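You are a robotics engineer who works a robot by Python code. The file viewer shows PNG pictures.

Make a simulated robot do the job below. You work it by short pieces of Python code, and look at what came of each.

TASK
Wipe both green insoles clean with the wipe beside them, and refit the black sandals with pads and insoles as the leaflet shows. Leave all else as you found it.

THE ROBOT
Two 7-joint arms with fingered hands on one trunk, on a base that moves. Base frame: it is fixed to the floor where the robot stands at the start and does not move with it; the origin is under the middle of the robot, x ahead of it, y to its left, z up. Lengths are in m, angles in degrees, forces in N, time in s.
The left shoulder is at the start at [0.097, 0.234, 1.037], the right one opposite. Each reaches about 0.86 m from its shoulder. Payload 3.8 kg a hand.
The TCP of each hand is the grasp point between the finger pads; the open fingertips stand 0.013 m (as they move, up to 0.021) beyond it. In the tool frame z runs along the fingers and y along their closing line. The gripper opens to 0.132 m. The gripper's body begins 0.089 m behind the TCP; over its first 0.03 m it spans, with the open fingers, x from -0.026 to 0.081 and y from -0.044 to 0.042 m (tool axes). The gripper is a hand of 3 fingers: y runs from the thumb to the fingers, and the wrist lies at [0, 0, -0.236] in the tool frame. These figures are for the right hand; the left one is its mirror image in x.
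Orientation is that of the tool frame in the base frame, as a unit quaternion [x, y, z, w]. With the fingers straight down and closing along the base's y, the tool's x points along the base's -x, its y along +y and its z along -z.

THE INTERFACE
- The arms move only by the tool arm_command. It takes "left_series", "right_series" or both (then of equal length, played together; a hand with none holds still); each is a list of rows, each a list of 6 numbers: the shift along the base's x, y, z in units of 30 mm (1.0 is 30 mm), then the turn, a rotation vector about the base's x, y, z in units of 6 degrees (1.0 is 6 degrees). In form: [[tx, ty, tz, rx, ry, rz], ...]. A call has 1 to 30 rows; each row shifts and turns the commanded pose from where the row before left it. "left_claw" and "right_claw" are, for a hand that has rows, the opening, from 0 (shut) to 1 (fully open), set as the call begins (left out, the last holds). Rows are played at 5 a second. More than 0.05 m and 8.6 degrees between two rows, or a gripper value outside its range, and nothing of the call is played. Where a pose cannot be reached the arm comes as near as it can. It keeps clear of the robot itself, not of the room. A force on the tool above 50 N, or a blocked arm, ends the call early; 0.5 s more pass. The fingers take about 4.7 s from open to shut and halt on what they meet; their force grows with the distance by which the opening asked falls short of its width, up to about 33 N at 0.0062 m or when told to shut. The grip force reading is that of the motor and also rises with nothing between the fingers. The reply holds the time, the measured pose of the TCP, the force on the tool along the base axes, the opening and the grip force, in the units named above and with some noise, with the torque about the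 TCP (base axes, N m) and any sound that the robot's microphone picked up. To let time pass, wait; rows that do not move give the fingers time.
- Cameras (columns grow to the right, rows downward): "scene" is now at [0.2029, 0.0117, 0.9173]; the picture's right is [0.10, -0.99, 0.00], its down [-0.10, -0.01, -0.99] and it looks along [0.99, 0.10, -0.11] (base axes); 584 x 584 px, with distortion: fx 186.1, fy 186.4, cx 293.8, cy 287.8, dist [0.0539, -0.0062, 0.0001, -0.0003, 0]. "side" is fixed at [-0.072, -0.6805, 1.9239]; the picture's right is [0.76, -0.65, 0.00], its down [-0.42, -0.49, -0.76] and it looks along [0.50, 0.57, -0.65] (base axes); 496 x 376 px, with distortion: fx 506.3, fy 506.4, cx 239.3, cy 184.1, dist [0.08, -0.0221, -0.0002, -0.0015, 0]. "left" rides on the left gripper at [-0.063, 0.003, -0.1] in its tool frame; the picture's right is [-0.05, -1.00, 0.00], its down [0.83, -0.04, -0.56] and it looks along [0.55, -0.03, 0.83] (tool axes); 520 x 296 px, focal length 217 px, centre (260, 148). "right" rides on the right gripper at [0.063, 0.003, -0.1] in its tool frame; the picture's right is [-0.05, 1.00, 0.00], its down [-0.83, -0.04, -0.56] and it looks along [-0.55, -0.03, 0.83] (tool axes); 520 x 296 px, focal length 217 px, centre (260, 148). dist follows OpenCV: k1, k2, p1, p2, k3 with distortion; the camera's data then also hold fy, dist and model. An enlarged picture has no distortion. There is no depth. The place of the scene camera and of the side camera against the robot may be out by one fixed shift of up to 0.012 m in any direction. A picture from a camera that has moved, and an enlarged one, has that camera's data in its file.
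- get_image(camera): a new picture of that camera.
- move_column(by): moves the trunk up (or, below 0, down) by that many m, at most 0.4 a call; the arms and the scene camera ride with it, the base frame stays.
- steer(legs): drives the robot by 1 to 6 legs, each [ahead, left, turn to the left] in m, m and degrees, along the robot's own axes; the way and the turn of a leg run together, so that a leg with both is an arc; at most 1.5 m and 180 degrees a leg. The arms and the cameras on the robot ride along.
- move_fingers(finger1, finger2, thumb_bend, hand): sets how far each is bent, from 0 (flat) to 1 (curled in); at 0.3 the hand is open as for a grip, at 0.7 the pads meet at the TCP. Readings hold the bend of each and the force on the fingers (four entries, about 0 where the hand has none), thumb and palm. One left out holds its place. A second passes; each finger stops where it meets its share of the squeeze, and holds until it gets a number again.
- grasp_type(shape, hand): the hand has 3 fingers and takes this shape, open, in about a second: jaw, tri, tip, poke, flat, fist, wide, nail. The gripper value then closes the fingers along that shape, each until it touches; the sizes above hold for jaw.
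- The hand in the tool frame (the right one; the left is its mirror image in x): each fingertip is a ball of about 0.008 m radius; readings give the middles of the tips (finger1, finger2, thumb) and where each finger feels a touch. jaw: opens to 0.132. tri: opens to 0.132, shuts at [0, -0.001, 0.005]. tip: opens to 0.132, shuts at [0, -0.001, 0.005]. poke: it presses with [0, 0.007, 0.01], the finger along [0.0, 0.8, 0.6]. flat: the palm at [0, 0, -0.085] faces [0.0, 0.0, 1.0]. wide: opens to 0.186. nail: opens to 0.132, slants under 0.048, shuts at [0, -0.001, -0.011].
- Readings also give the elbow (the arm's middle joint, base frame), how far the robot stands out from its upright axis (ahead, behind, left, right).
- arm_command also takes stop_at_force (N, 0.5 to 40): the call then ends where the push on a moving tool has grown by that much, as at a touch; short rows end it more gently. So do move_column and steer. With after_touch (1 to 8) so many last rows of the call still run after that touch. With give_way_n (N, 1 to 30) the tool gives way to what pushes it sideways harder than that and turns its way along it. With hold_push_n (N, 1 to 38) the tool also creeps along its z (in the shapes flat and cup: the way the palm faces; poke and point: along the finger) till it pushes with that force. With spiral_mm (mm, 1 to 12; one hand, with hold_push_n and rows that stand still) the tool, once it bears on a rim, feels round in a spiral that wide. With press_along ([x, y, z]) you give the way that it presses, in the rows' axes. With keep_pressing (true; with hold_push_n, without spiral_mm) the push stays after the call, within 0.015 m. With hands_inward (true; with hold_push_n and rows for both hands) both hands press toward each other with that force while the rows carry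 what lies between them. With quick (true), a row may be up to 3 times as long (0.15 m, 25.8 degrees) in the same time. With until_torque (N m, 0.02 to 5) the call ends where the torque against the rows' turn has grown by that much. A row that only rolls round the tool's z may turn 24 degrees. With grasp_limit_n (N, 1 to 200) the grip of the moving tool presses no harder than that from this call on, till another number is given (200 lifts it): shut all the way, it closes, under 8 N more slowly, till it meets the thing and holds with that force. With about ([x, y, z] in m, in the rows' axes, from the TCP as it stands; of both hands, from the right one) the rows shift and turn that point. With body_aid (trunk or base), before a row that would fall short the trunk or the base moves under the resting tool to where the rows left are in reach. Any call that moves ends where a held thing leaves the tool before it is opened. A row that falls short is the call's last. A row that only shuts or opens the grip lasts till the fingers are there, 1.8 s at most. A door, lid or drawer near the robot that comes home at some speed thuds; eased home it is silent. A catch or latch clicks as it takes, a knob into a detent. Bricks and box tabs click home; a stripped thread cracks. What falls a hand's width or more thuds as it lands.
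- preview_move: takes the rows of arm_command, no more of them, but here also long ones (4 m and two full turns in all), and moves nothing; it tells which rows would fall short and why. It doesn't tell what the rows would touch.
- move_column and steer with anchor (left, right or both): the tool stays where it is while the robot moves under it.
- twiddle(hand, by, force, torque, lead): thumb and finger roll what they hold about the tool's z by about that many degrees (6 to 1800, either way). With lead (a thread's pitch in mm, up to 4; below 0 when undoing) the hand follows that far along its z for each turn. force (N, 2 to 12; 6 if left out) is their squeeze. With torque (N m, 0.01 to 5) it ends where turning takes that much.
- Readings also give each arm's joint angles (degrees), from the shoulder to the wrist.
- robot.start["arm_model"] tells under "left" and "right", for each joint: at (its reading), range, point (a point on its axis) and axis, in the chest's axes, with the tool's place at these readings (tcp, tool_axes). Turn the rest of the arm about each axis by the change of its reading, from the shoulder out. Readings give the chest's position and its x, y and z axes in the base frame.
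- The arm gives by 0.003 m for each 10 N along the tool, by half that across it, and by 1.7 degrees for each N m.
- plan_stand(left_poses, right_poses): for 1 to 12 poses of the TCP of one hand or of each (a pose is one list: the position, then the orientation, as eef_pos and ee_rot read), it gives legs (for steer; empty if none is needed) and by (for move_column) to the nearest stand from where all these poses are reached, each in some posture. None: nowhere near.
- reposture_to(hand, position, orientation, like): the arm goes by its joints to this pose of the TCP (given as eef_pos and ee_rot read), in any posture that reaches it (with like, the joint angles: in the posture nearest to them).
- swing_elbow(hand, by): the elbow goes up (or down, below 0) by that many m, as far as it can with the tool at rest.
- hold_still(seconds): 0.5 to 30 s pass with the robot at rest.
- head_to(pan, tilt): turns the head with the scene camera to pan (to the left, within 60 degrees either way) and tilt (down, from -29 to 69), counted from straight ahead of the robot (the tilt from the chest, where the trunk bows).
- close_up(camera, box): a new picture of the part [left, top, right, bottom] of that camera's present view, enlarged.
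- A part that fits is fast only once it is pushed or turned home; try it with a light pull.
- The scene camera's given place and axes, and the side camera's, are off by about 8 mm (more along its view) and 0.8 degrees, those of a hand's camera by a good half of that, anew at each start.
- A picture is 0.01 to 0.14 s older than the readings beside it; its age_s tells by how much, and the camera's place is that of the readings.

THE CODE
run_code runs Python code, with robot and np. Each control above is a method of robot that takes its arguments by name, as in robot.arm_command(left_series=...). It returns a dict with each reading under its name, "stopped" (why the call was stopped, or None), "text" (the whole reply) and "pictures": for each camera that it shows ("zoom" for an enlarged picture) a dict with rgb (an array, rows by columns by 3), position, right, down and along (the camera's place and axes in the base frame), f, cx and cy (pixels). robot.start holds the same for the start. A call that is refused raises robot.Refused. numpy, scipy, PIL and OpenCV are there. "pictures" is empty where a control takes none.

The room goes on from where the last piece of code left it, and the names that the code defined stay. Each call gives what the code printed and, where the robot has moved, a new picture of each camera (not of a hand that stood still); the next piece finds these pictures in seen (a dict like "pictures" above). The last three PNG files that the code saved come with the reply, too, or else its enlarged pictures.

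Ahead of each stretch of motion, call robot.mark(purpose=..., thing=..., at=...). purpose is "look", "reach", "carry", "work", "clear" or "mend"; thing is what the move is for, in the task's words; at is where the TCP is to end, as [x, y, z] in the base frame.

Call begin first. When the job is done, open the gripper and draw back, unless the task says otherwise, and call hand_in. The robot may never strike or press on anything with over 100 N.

Request:
begin()

```text
The code runs in /workdir/runs/start0.
time: 0.0
left_eef_pos: [0.5273, 0.2457, 1.0158]
left_ee_rot: [0.0, 1.0, 0.0, 0.0]
left_force: [0.4, 0.4, -1.0]
left_moment: [-0.04, 0.02, -0.01]
left_gripper_width: 0.1317
left_finger_force: 0.0
left_shape: jaw
left_bend: [0.3, 0.3, 0.3]
left_finger forces: [0.0, 0.1, 0.0, 0.1, 0.0, 0.0]
left_fingertips: [[-0.012, 0.0737, 0.0052], [0.0123, 0.0739, 0.0047], [0.0, -0.0754, 0.0042]]
left_joint angles: [122.4, 72.0, -56.1, 90.0, -76.3, 115.2, -38.9]
left_elbow: [0.3364, 0.4368, 1.1156]
right_eef_pos: [0.4055, -0.1718, 1.0414]
right_ee_rot: [0.001, 1.0, 0.0, 0.0]
right_force: [0.4, 0.3, 0.1]
right_moment: [0.01, -0.02, 0.01]
right_gripper_width: 0.132
right_finger_force: 0.0
right_shape: jaw
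right_bend: [0.3, 0.3, 0.3]
right_finger forces: [0.0, 0.0, 0.0, 0.1, 0.0, 0.0]
right_fingertips: [[0.0123, 0.0738, 0.0047], [-0.0118, 0.0742, 0.005], [0.0006, -0.0743, 0.0041]]
right_joint angles: [126.4, 70.6, -49.1, 112.5, 119.8, -115.2, -9.0]
right_elbow: [0.3353, -0.4261, 1.1342]
trunk travel left (down, up): [-0.331, 0.151]
robot x, y, heading: [-0.0019, 0.0014, -0.1]
stands out: [0.614, 0.282, 0.509, 0.498]
chest position: [0.05, -0.0008, 1.03]
chest axes: [[0.8613, 0.0, -0.5081], [0.0, 1.0, 0.0], [0.5081, 0.0, 0.8613]]
head pan, tilt: [5.9, 6.1]
at 0 s; pictures: scene, right, left, side
```

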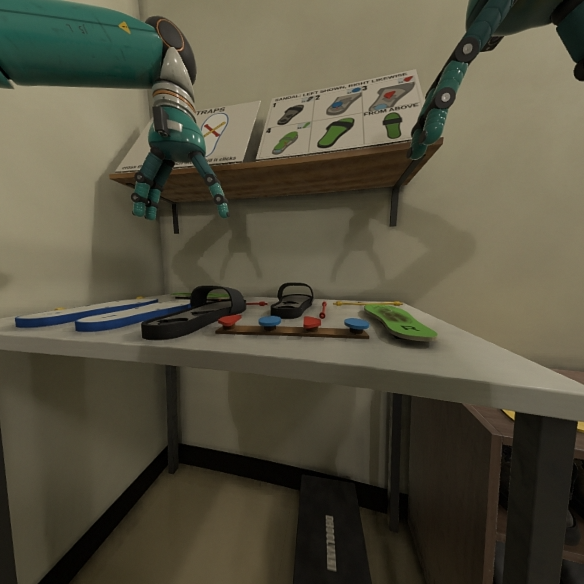

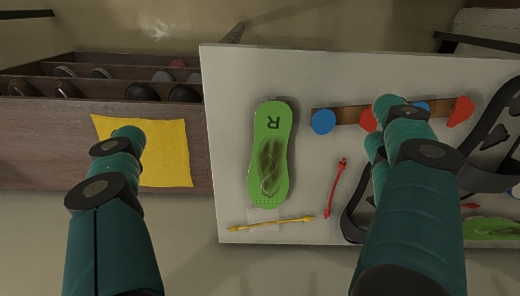

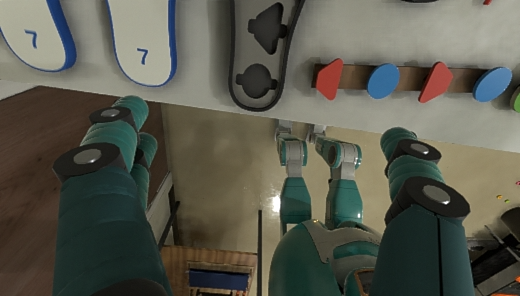

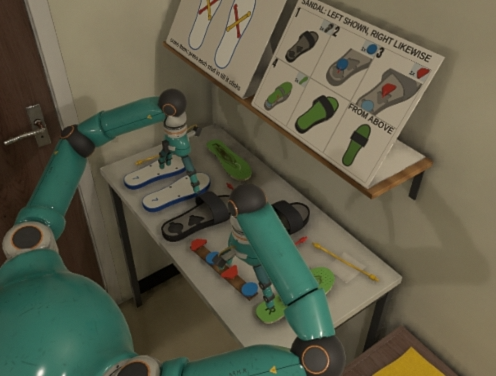

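```python
from PIL import Image
import json
def save(p,name,scale=1):
    im=Image.fromarray(np.asarray(p['rgb']).astype('uint8'))
    if scale!=1: im=im.resize((int(im.width*scale),int(im.height*scale)),Image.LANCZOS)
    im.save(name)
print(robot.start.keys())
for k,p in robot.start['pictures'].items():
    print(k,{a:(b if a!='rgb' else b.shape) for a,b in p.items()})
print(robot.start['arm_model'])
r=robot.close_up(camera='side',box=[245,0,445,200]); save(r['pictures']['zoom'],'a.png'); print(r['text'], r['pictures']['zoom']['rgb'].shape)
r=robot.close_up(camera='scene',box=[250,55,430,175]); save(r['pictures']['zoom'],'b.png')
r=robot.close_up(camera='side',box=[100,110,410,340]); save(r['pictures']['zoom'],'c.png')
```

```text
dict_keys(['stopped', 'text', 'time', 'left_eef_pos', 'left_ee_rot', 'left_force', 'left_moment', 'left_gripper_width', 'left_finger_force', 'left_shape', 'left_bend', 'left_finger forces', 'left_fingertips', 'left_joint angles', 'left_elbow', 'right_eef_pos', 'right_ee_rot', 'right_force', 'right_moment', 'right_gripper_width', 'right_finger_force', 'right_shape', 'right_bend', 'right_finger forces', 'right_fingertips', 'right_joint angles', 'right_elbow', 'trunk travel left (down, up)', 'robot x, y, heading', 'stands out', 'chest position', 'chest axes', 'head pan, tilt', 'pictures', 'arm_model'])
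scene {'position': array([0.2029, 0.0117, 0.9173]), 'right': array([ 0.1027, -0.9947,  0.    ]), 'down': array([-0.1048, -0.0108, -0.9944]), 'along': array([ 0.9892,  0.1021, -0.1054]), 'f': 186.1, 'cx': 293.8, 'cy': 287.8, 'fy': 186.4, 'dist': array([ 0.0539, -0.0062,  0.0001, -0.0003,  0.    ]), 'model': 'radial', 'age_s': 0.03, 'rgb': (584, 584, 3)}
right {'position': array([ 0.3414, -0.1656,  1.141 ]), 'right': array([0.0529, 0.9986, 0.0021]), 'down': array([ 0.8311, -0.0453,  0.5542]), 'along': array([ 0.5536, -0.0276, -0.8323]), 'f': 216.6, 'cx': 260.0, 'cy': 148.0, 'age_s': 0.048, 'rgb': (296, 520, 3)}
left {'position': array([0.5895, 0.2475, 1.1156]), 'right': array([ 5.300e-02, -9.986e-01,  9.000e-04]), 'down': array([-0.8307, -0.0436,  0.5549]), 'along': array([-0.5541, -0.0302, -0.8319]), 'f': 216.6, 'cx': 260.0, 'cy': 148.0, 'age_s': 0.054, 'rgb': (296, 520, 3)}
side {'position': array([-0.072 , -0.6805,  1.9239]), 'right': array([ 0.7564, -0.6541,  0.    ]), 'down': array([-0.425 , -0.4914, -0.7602]), 'along': array([ 0.4973,  0.575 , -0.6497]), 'f': 506.3, 'cx': 239.3, 'cy': 184.1, 'fy': 506.4, 'dist': array([ 0.08  , -0.0221, -0.0002, -0.0015,  0.    ]), 'model': 'radial', 'age_s': 0.03, 'rgb': (376, 496, 3)}
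{'left': {'at': [122.36, 71.96, -56.05, 90.04, -76.26, 115.16, -38.89], 'range': [[-66.0, 170.0], [-23.0, 147.0], [-147.0, 147.0], [2.0, 144.0], [-164.0, 164.0], [-115.0, 115.0], [-172.0, 172.0]], 'point': [[0.02, 0.1739, 0.0], [0.0372, 0.2337, 0.0299], [0.0844, 0.3003, 0.0818], [0.2024, 0.435, 0.2222], [0.2429, 0.3883, 0.3005], [0.2982, 0.2458, 0.4331], [0.3261, 0.2458, 0.3858]], 'axis': [[0.0, -0.9553, -0.2955], [-0.5352, -0.2496, 0.807], [-0.4873, -0.6891, -0.5363], [0.8293, -0.1728, -0.5314], [-0.2733, 0.7042, -0.6554], [0.6704, 0.628, 0.3952], [-0.5082, 0.0006, 0.8612]], 'slides': [False, False, False, False, False, False, False], 'tcp': [0.4183, 0.2457, 0.2296], 'tool_axes': [[-0.8612, -0.0003, -0.5082], [0.0001, 1.0, -0.0006], [0.5082, -0.0006, -0.8612]]}, 'right': {'at': [126.44, 70.56, -49.05, 112.52, 119.77, -115.17, -9.05], 'range': [[-66.0, 170.0], [-23.0, 147.0], [-147.0, 147.0], [2.0, 144.0], [-164.0, 164.0], [-115.0, 115.0], [-172.0, 172.0]], 'point': [[0.02, -0.1739, 0.0], [0.0364, -0.2333, 0.0311], [0.0828, -0.2973, 0.0867], [0.1941, -0.4262, 0.2378], [0.1995, -0.3514, 0.3035], [0.1807, -0.1706, 0.3924], [0.2086, -0.1706, 0.345]], 'axis': [[0.0, -0.9553, 0.2955], [0.5939, -0.2378, -0.7686], [0.48, -0.662, 0.5757], [-0.8717, -0.2862, 0.3977], [-0.0929, 0.8935, 0.4395], [0.8504, -0.1584, 0.5017], [0.5082, 0.0005, -0.8612]], 'slides': [False, False, False, False, False, False, False], 'tcp': [0.3008, -0.1705, 0.1888], 'tool_axes': [[-0.8612, 0.0011, -0.5082], [0.0007, 1.0, 0.001], [0.5082, 0.0005, -0.8612]]}}
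1.89 times; it has an f, cx and cy of its own (375, 496, 3)
at 0 s; pictures: a.png, b.png, c.png
```

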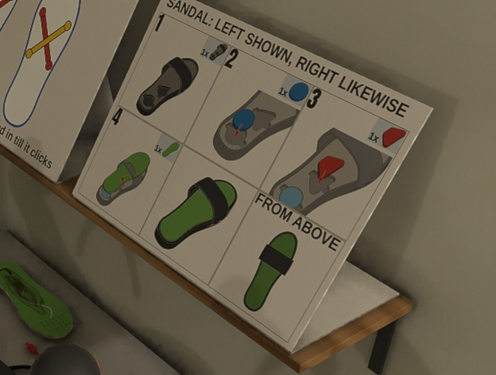

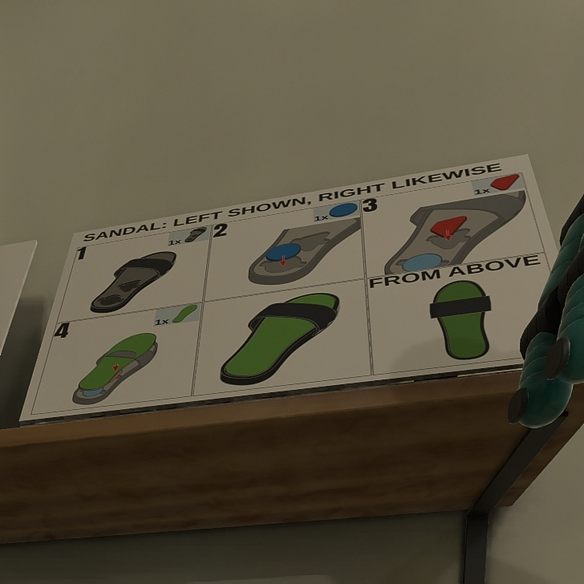

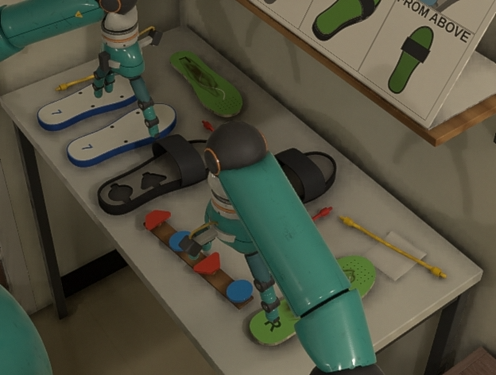

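```python
def zoom(cam,box,name,scale=1):
    r=robot.close_up(camera=cam,box=box); p=r['pictures']['zoom']; save(p,name,scale); return p
zoom('side',[318,35,388,95],'a.png',2)
zoom('side',[350,55,435,130],'b.png',2)
zoom('side',[255,65,345,145],'c.png',2)
```

```text
at 0 s; pictures: a.png, b.png, c.png
```

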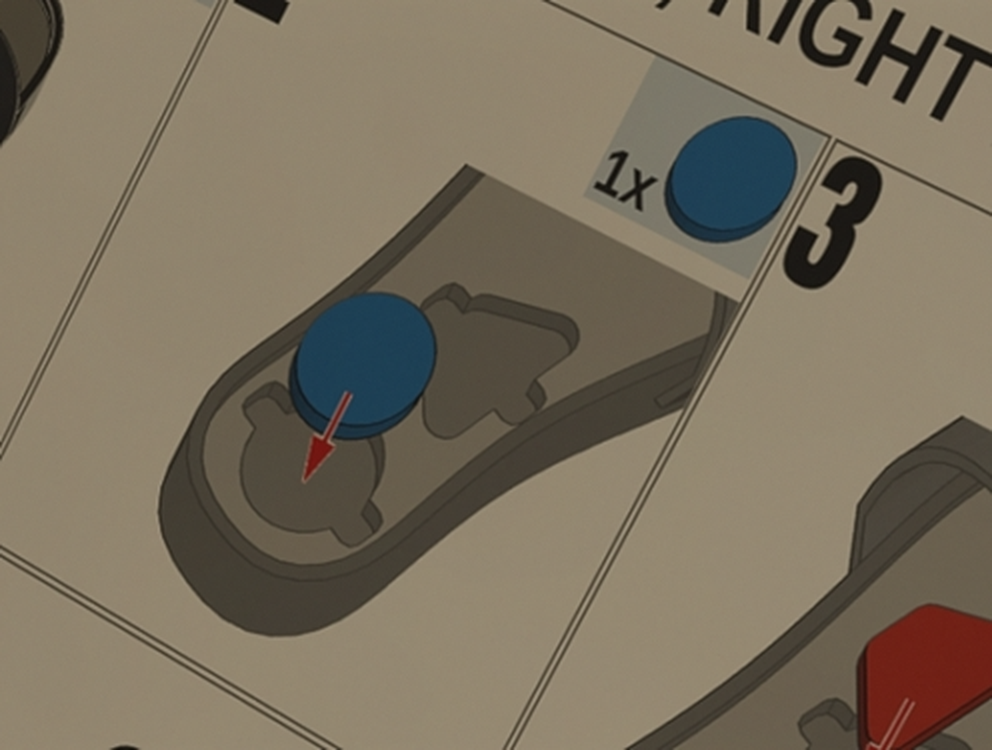

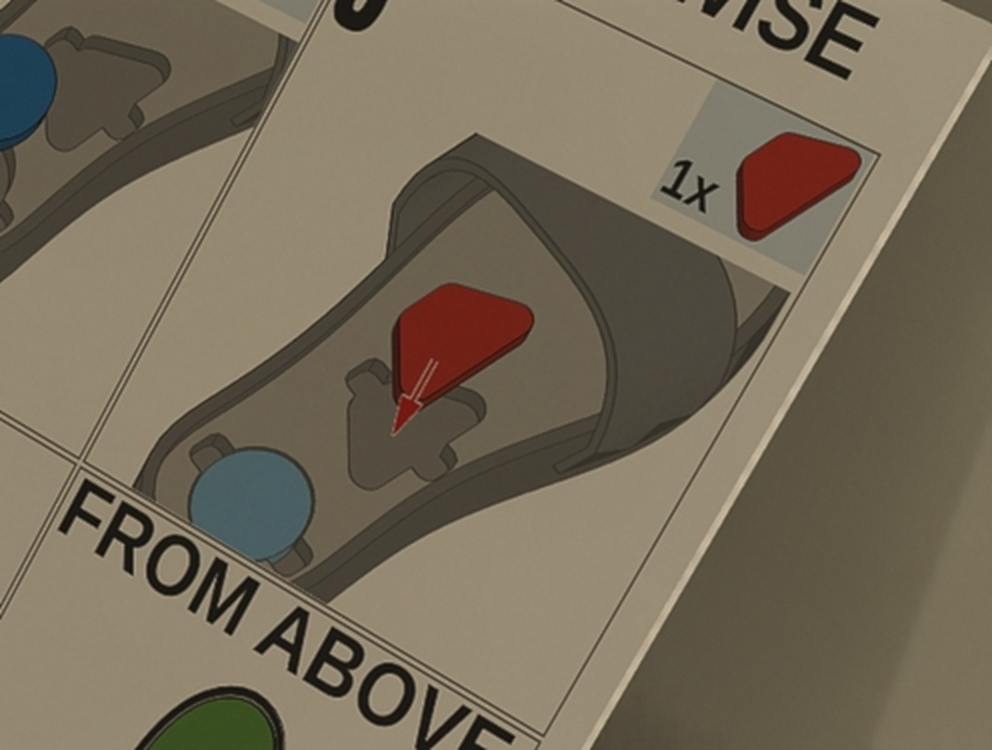

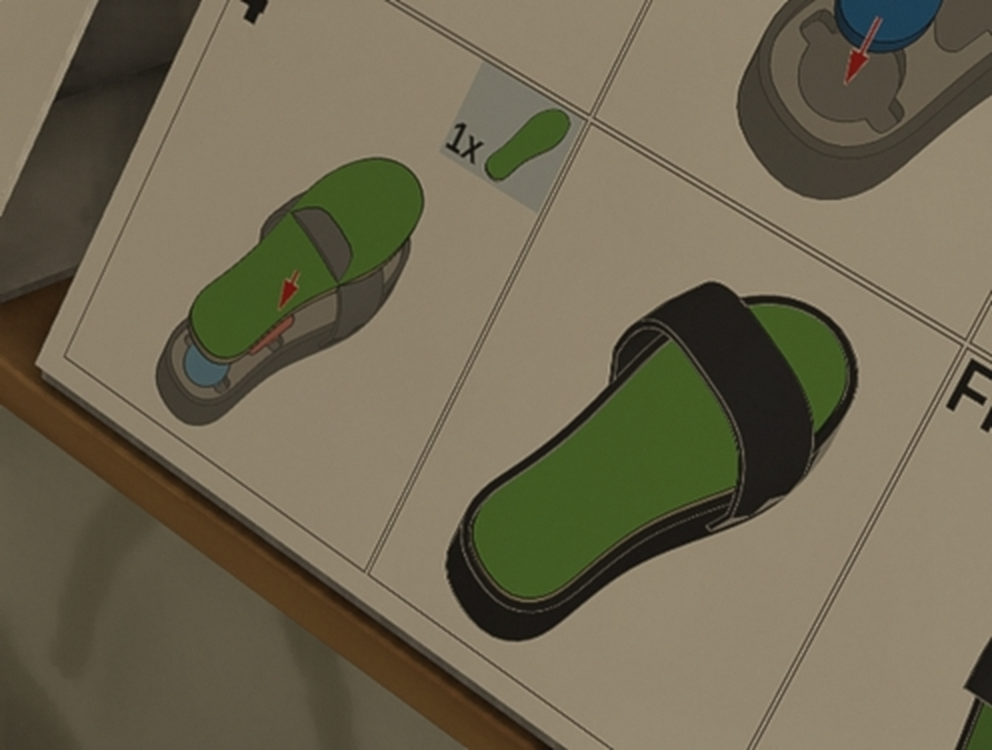

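```python
zoom('scene',[315,80,370,125],'a.png',1.5)
zoom('scene',[360,72,420,122],'b.png',1.5)
zoom('scene',[260,120,315,162],'c.png',1.5)
```

```text
at 0 s; pictures: a.png, b.png, c.png
```

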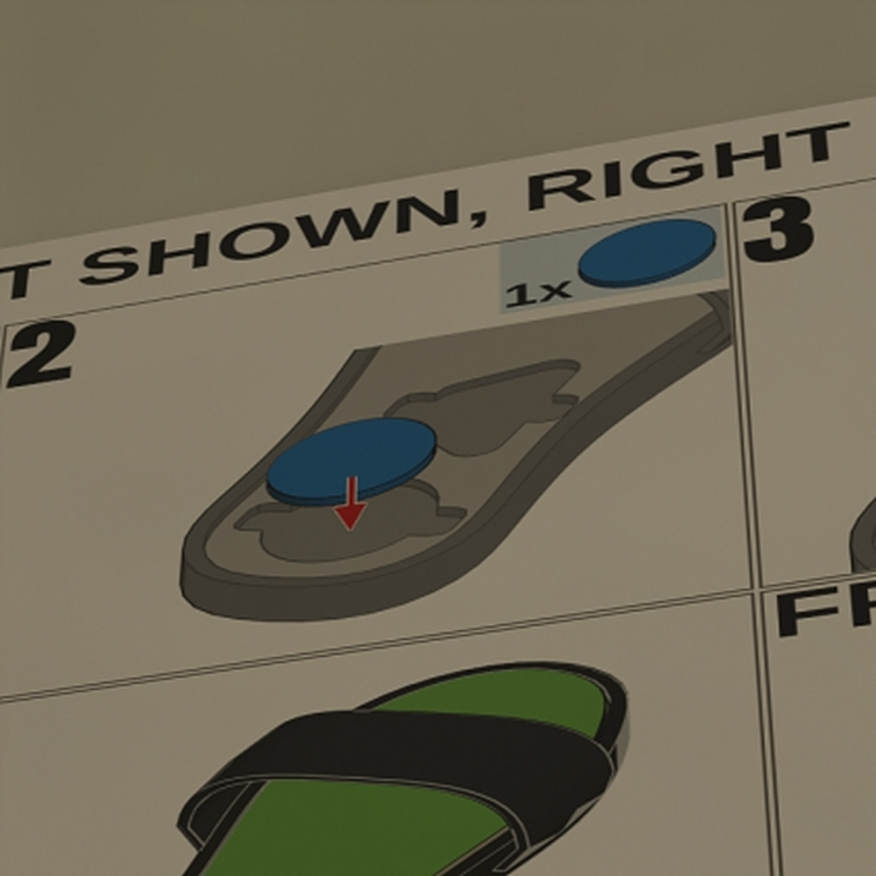

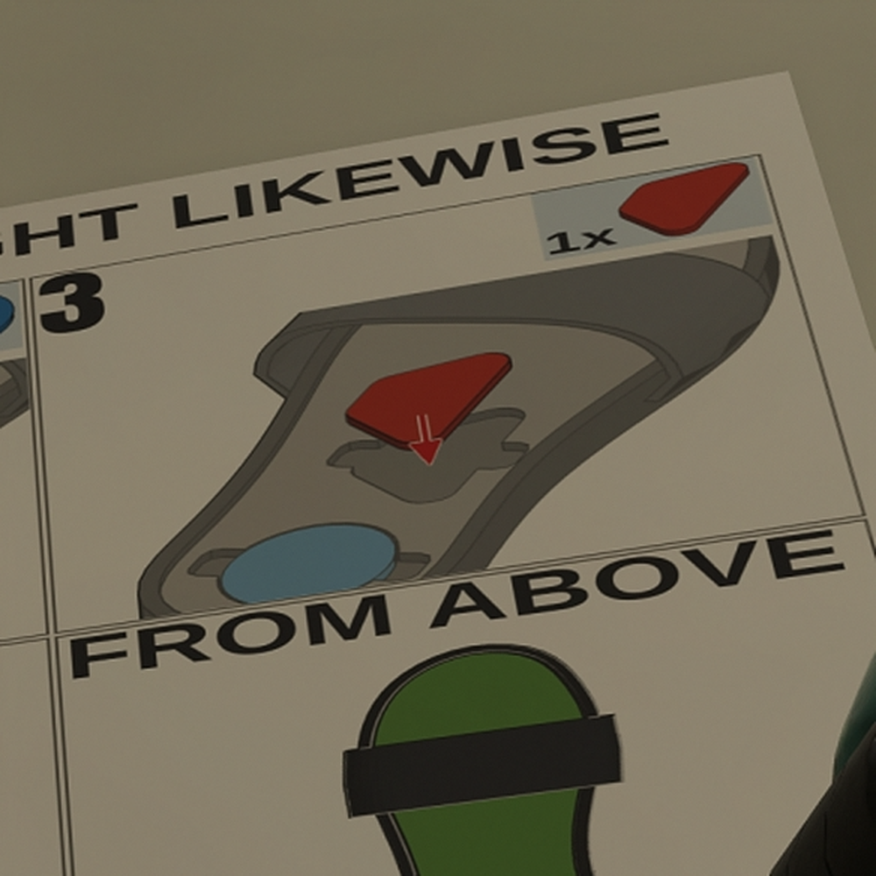

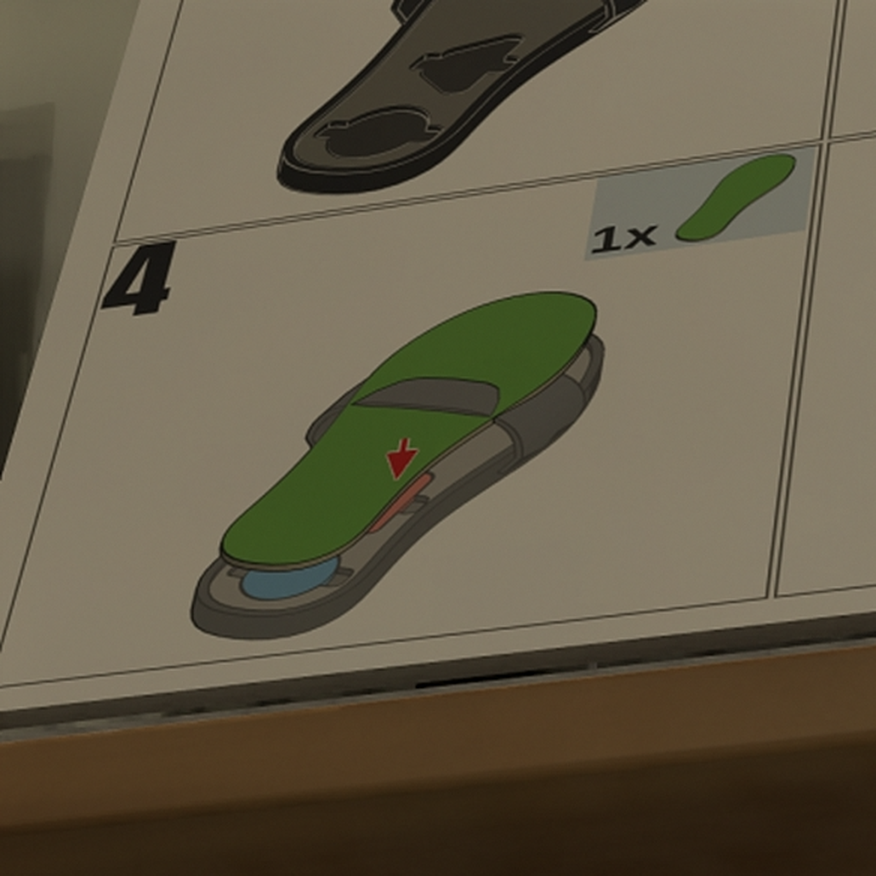

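```python
zoom('right',[190,80,380,250],'a.png',2)
zoom('left',[210,0,410,120],'b.png',2)
zoom('left',[340,10,520,120],'c.png',2)
```

```text
at 0 s; pictures: a.png, b.png, c.png
```

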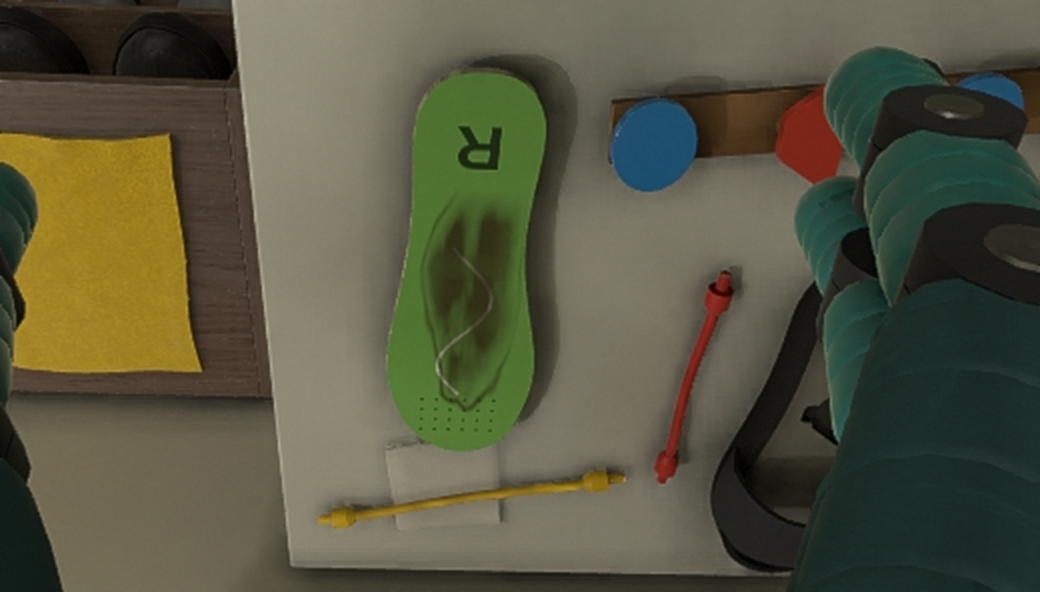

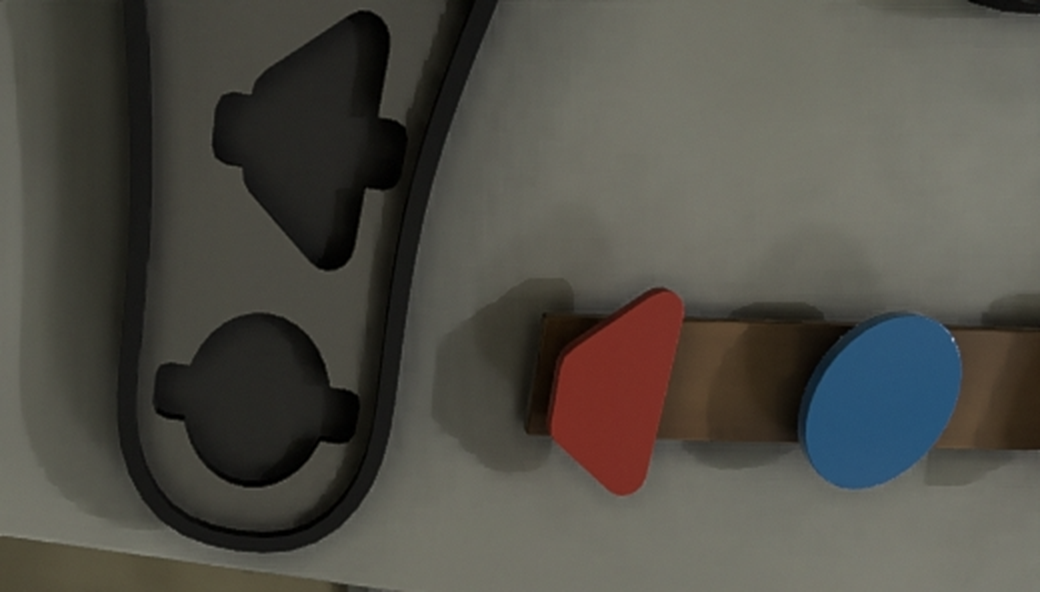

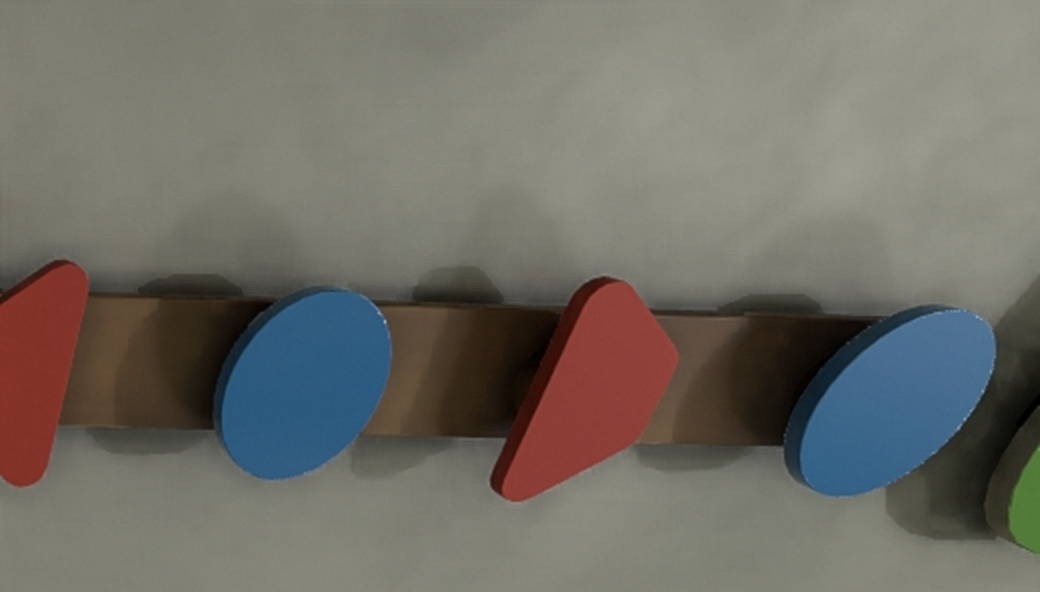

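```python
zoom('right',[220,185,330,248],'a.png',2)
zoom('side',[300,230,400,300],'b.png',2)
zoom('scene',[320,280,450,360],'c.png',1.7)
```

```text
at 0 s; pictures: a.png, b.png, c.png
```

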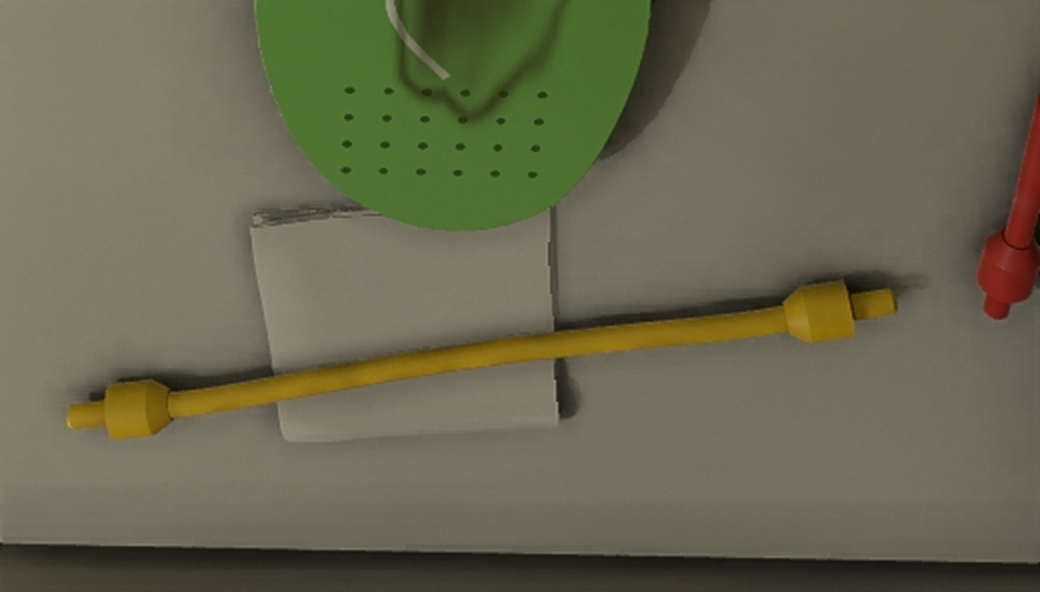

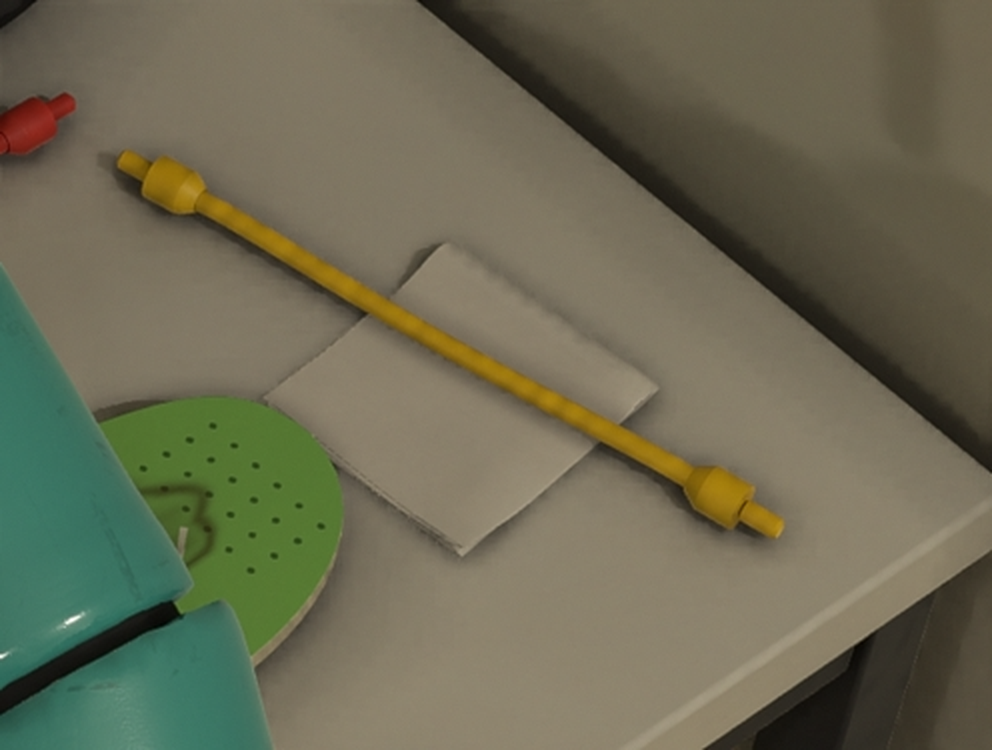

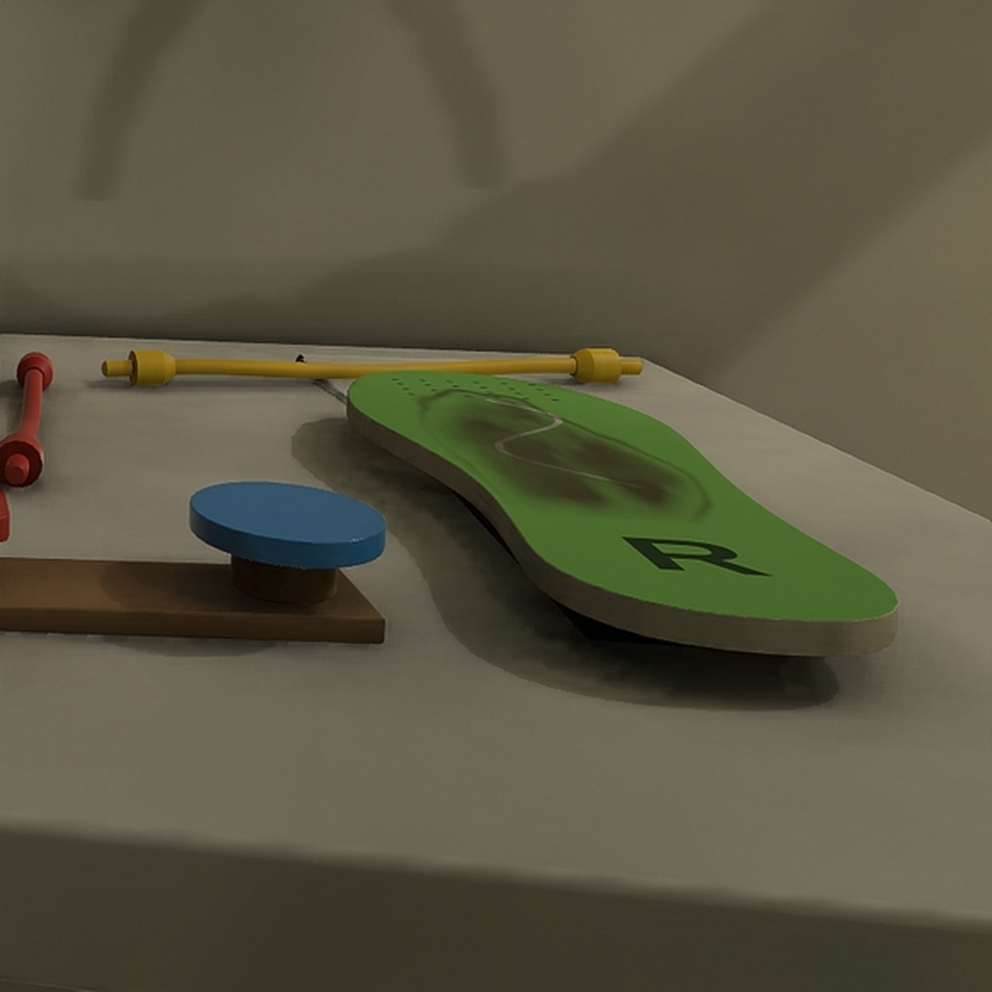

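```python
zoom('scene',[205,270,325,360],'a.png',1.7)
zoom('side',[180,120,280,200],'b.png',2)
zoom('scene',[125,260,255,360],'c.png',1.7)
```

```text
at 0 s; pictures: a.png, b.png, c.png
```

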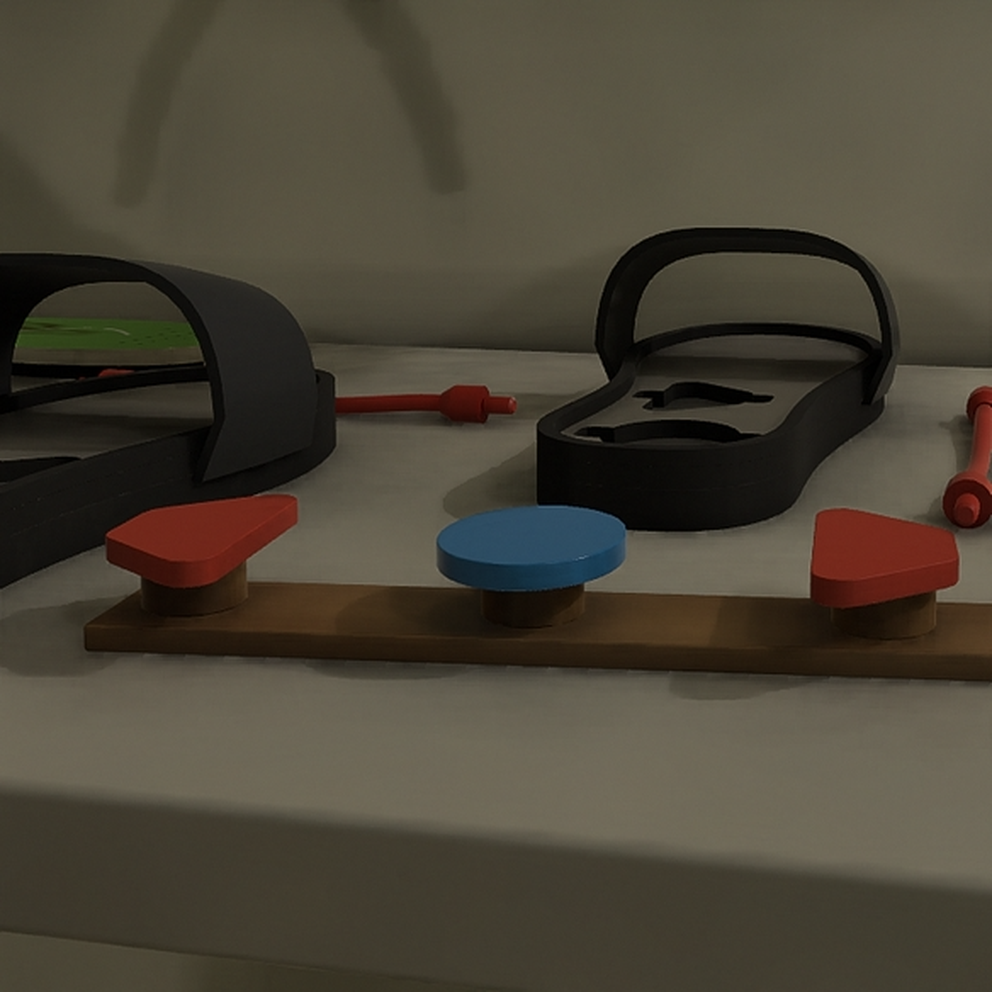

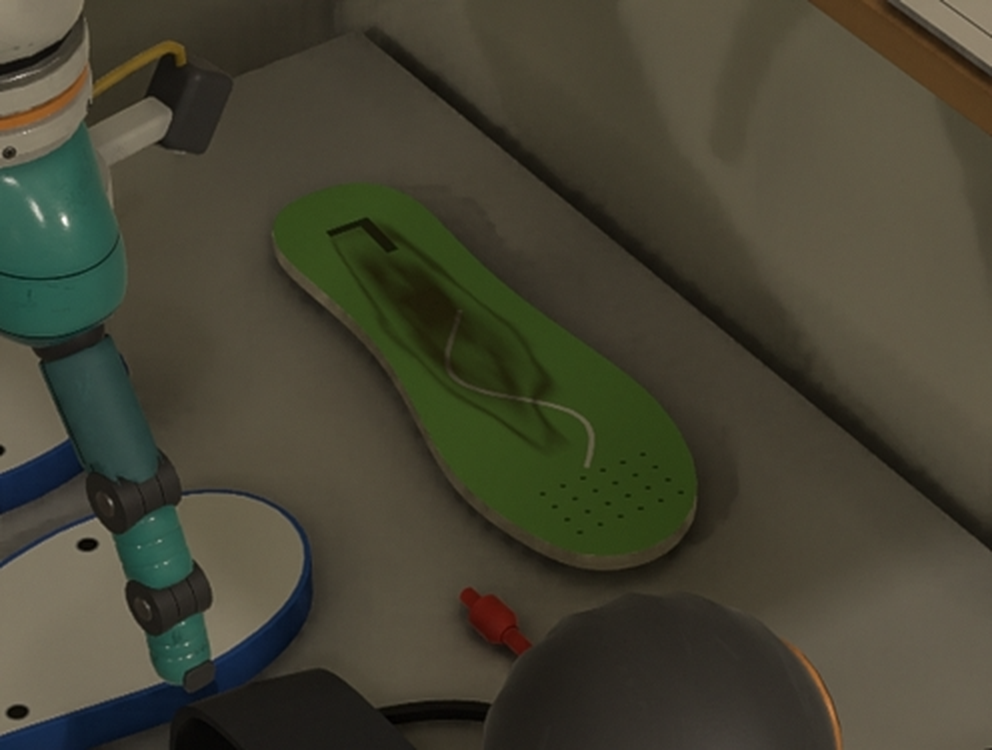

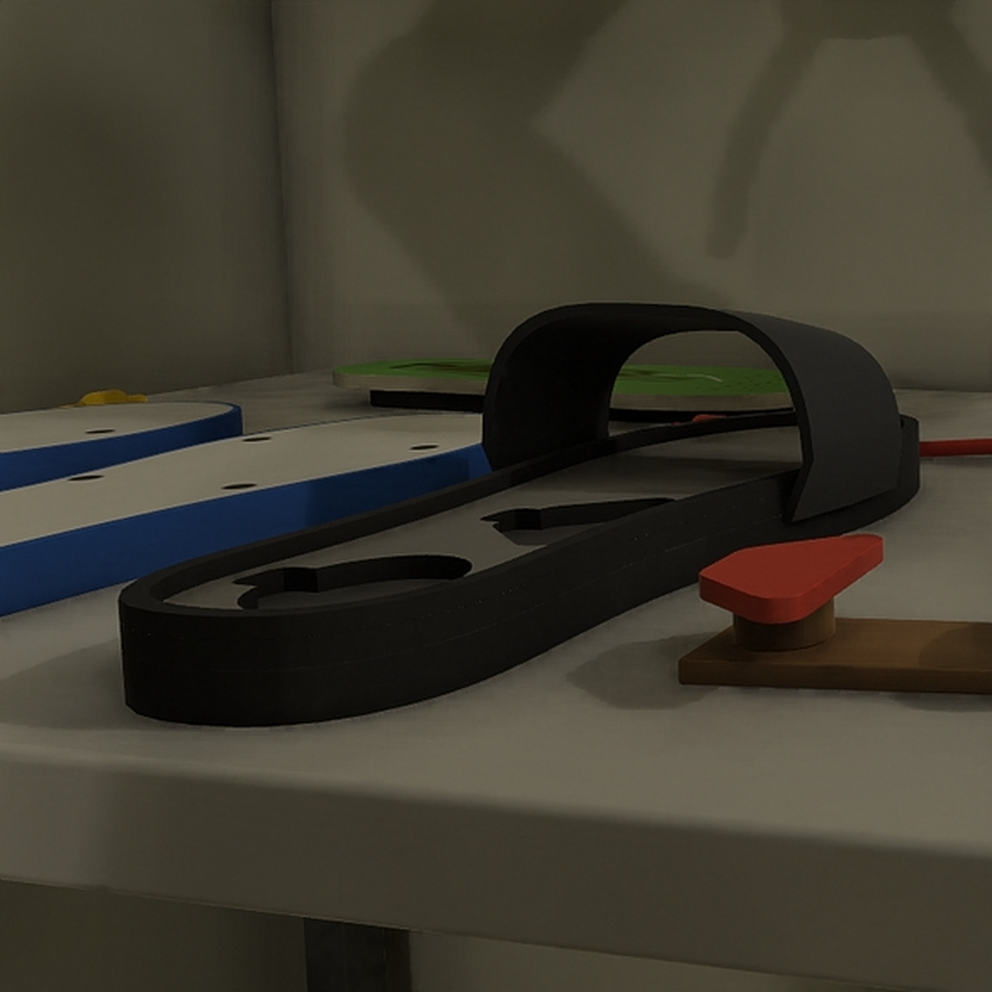

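```python
import cv2
from scipy.spatial.transform import Rotation as Rot
from scipy.optimize import least_squares
np.set_printoptions(precision=4,suppress=True,linewidth=150)
def Kmat(p): return np.array([[p['f'],0,p['cx']],[0,p.get('fy',p['f']),p['cy']],[0,0,1.]])
def Rcam(p):
    M=np.array([p['right'],p['down'],p['along']],float)
    U,_,V=np.linalg.svd(M); return U@V
def ray(p,uv):
    uv=np.array(uv,float).reshape(-1,1,2)
    d=p.get('dist',None)
    n=cv2.undistortPoints(uv,Kmat(p),None if d is None else np.array(d,float)).reshape(-1,2)
    v=np.c_[n,np.ones(len(n))]@Rcam(p)
    return v/np.linalg.norm(v,axis=1,keepdims=True)
def onz(p,uv,z):
    v=ray(p,uv); o=np.array(p['position']); t=(z-o[2])/v[:,2]
    r=o+v*t[:,None]
    return r[0] if np.ndim(uv)==1 else r
def proj(p,X):
    X=np.array(X,float); sh=X.shape[:-1]
    c=(X.reshape(-1,3)-p['position'])@Rcam(p).T
    x=c[:,0]/c[:,2]; y=c[:,1]/c[:,2]
    d=p.get('dist',None)
    if d is not None:
        r2=x*x+y*y; k=1+d[0]*r2+d[1]*r2*r2+d[4]*r2**3
        x,y=x*k+2*d[2]*x*y+d[3]*(r2+2*x*x), y*k+d[2]*(r2+2*y*y)+2*d[3]*x*y
    u=np.c_[p['f']*x+p['cx'],p.get('fy',p['f'])*y+p['cy']]
    u[c[:,2]<=0]=-1e4
    return u.reshape(*sh,2)
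def tri(obs):
    A=np.zeros((3,3));b=np.zeros(3);L=[]
    for p,uv in obs:
        v=ray(p,uv)[0];o=np.array(p['position']);M=np.eye(3)-np.outer(v,v);A+=M;b+=M@o;L.append((M,o))
    X=np.linalg.solve(A,b)
    return X,np.array([np.linalg.norm(M@(X-o)) for M,o in L])
def ortho(p,z,xr,yr,res=0.0005,grid=0.05,name=None,gain=1.0):
    xs=np.arange(xr[1],xr[0],-res); ys=np.arange(yr[1],yr[0],-res)
    X,Y=np.meshgrid(xs,ys,indexing='ij')
    u=proj(p,np.stack([X,Y,np.full_like(X,z)],-1)).astype('float32')
    im=cv2.remap(np.ascontiguousarray(p['rgb']).astype('uint8'),u[...,0]-0.5,u[...,1]-0.5,cv2.INTER_CUBIC)
    if gain!=1: im=np.clip(255*(im/255.)**(1/gain),0,255).astype('uint8')
    if grid:
        ov=im.copy()
        for x in np.arange(np.ceil(xr[0]/grid)*grid,xr[1],grid):
            r=int(round((xr[1]-x)/res)); cv2.line(ov,(0,r),(im.shape[1],r),(255,255,255),1); cv2.putText(im,'%.2f'%x,(2,r-2),0,0.4,(255,255,0),1);cv2.putText(ov,'%.2f'%x,(2,r-2),0,0.4,(255,255,0),1)
        for y in np.arange(np.ceil(yr[0]/grid)*grid,yr[1],grid):
            c=int(round((yr[1]-y)/res)); cv2.line(ov,(c,0),(c,im.shape[0]),(255,255,255),1); cv2.putText(im,'%.2f'%y,(c+2,12),0,0.4,(255,255,0),1);cv2.putText(ov,'%.2f'%y,(c+2,12),0,0.4,(255,255,0),1)
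        im=cv2.addWeighted(im,0.75,ov,0.25,0)
    if name: Image.fromarray(im).save(name)
    return im
S0=robot.start['pictures']
Z={}
Z['r_ins']=zoom('right',[190,80,380,250],'t.png')
Z['r_wipe']=zoom('right',[220,185,330,248],'t.png')
Z['s_wipe']=zoom('side',[300,230,400,300],'t.png')
Z['c_ins']=zoom('scene',[320,280,450,360],'t.png')
Z['c_pads']=zoom('scene',[205,270,325,360],'t.png')
Z['s_L']=zoom('side',[180,120,280,200],'t.png')
Z['c_L']=zoom('scene',[125,260,255,360],'t.png')
Z['l_a']=zoom('left',[210,0,410,120],'t.png')
Z['l_b']=zoom('left',[340,10,520,120],'t.png')
Z['s_all']=zoom('side',[100,110,410,340],'t.png')
print({a:b for a,b in Z['r_ins'].items() if a!='rgb'})
a=np.array
print('blue pad R',tri([(Z['r_ins'],a([654,146])/2),(Z['c_ins'],a([288,511])/1.7),(Z['l_b'],a([897,403])/2),(Z['s_all'],a([240,290]))]))
print('blue pad R hands',tri([(Z['r_ins'],a([654,146])/2),(Z['l_b'],a([897,403])/2)]))
print('yellow end',tri([(Z['r_wipe'],a([68,415])/2),(Z['c_ins'],a([643,366])/1.7),(Z['s_wipe'],a([780,528])/2)]))
print('yellow end2',tri([(Z['r_wipe'],a([897,302])/2),(Z['c_ins'],a([103,368])/1.7),(Z['s_wipe'],a([121,160])/2)]))
print('wipe corner',tri([(Z['r_wipe'],a([251,227])/2),(Z['s_wipe'],a([463,553])/2)]))
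print('wipe corner',tri([(Z['r_wipe'],a([558,425])/2),(Z['s_wipe'],a([443,243])/2)]))
import os; os.remove('t.png')
```

```text
{'position': array([ 0.3414, -0.1656,  1.141 ]), 'right': array([0.0529, 0.9986, 0.0021]), 'down': array([ 0.8311, -0.0453,  0.5542]), 'along': array([ 0.5536, -0.0276, -0.8323]), 'f': 377.1, 'cx': 216.5, 'cy': 118.4, 'age_s': 0.048}
blue pad R (array([ 0.5097, -0.0631,  0.8293]), array([0.0091, 0.0036, 0.0075, 0.0084]))
blue pad R hands (array([ 0.5113, -0.0715,  0.8232]), array([0.0041, 0.0041]))
yellow end (array([ 0.7979, -0.2618,  0.8117]), array([0.0088, 0.0038, 0.0063]))
yellow end2 (array([ 0.7627, -0.0502,  0.8124]), array([0.0085, 0.0021, 0.007 ]))
wipe corner (array([ 0.7157, -0.2123,  0.8239]), array([0.0045, 0.0045]))
wipe corner (array([ 0.7962, -0.1389,  0.8243]), array([0.0072, 0.0072]))
at 0 s; pictures: 027_zoom.png, 028_zoom.png, 029_zoom.png
```

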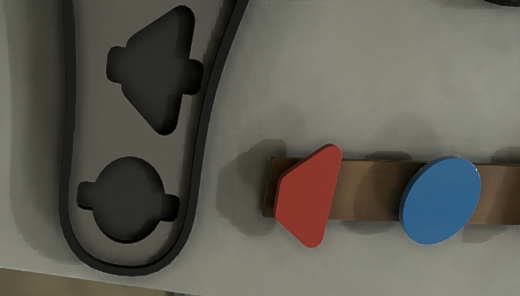

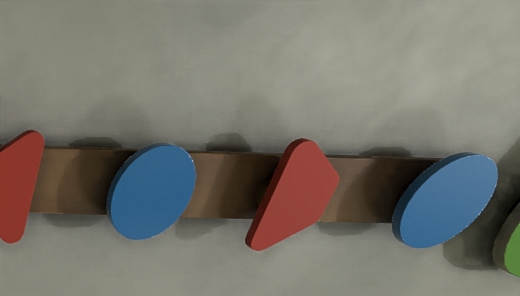

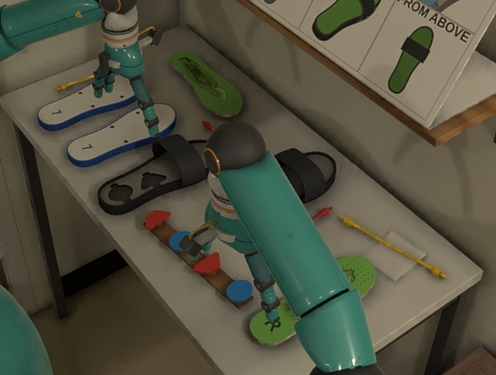

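```python
# tile mosaics with enlarged pictures (no motion)
def mosaic(cam,boxes):
    return [robot.close_up(camera=cam,box=b)['pictures']['zoom'] for b in boxes]
def ortho_multi(ps,z,xr,yr,res=0.001,grid=0.05,name=None,gain=1.0):
    out=None
    for p in ps:
        im=ortho(p,z,xr,yr,res,0,None,gain)
        q=dict(p); m=np.zeros_like(p['rgb']); m[3:-3,3:-3]=255; q['rgb']=m
        mk=ortho(q,z,xr,yr,res,0)[...,0]>250
        if out is None: out=im
        else: out[mk]=im[mk]
    im=out
    if grid:
        ov=im.copy()
        for x in np.arange(np.ceil(xr[0]/grid)*grid,xr[1],grid):
            r=int(round((xr[1]-x)/res)); cv2.line(ov,(0,r),(im.shape[1],r),(255,255,255),1)
        for y in np.arange(np.ceil(yr[0]/grid)*grid,yr[1],grid):
            c=int(round((yr[1]-y)/res)); cv2.line(ov,(c,0),(c,im.shape[0]),(255,255,255),1)
        im=cv2.addWeighted(im,0.8,ov,0.2,0)
        for x in np.arange(np.ceil(xr[0]/grid)*grid,xr[1],grid):
            r=int(round((xr[1]-x)/res)); cv2.putText(im,'%.2f'%x,(2,r-2),0,0.4,(255,255,0),1)
        for y in np.arange(np.ceil(yr[0]/grid)*grid,yr[1],grid):
            c=int(round((yr[1]-y)/res)); cv2.putText(im,'%.2f'%y,(c+2,12),0,0.4,(255,255,0),1)
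    if name: Image.fromarray(im).save(name)
    return im
boxes=[[x,y,x+120,y+91] for x in (90,195,300) for y in (110,190,270)]
SIDE0=[S0['side']]+mosaic('side',boxes)
ortho_multi(SIDE0,0.812,(0.3,0.95),(-0.4,0.75),0.001,0.05,'a.png',1.3)
RIGHT0=[S0['right']]+mosaic('right',[[x,y,x+176,y+100] for x in (180,344) for y in (30,115,196)])
ortho_multi(RIGHT0,0.812,(0.3,0.95),(-0.4,0.75),0.001,0.05,'b.png',1.3)
LEFT0=[S0['left']]+mosaic('left',[[x,y,x+200,y+114] for x in (0,160,320) for y in (0,)])
ortho_multi(LEFT0,0.812,(0.3,0.95),(-0.4,0.75),0.001,0.05,'c.png',1.3)
SCENE0=[S0['scene']]+mosaic('scene',[[x,250,x+110,360] for x in (0,90,180,270,360)])
```

```text
at 0 s; pictures: a.png, b.png, c.png
```

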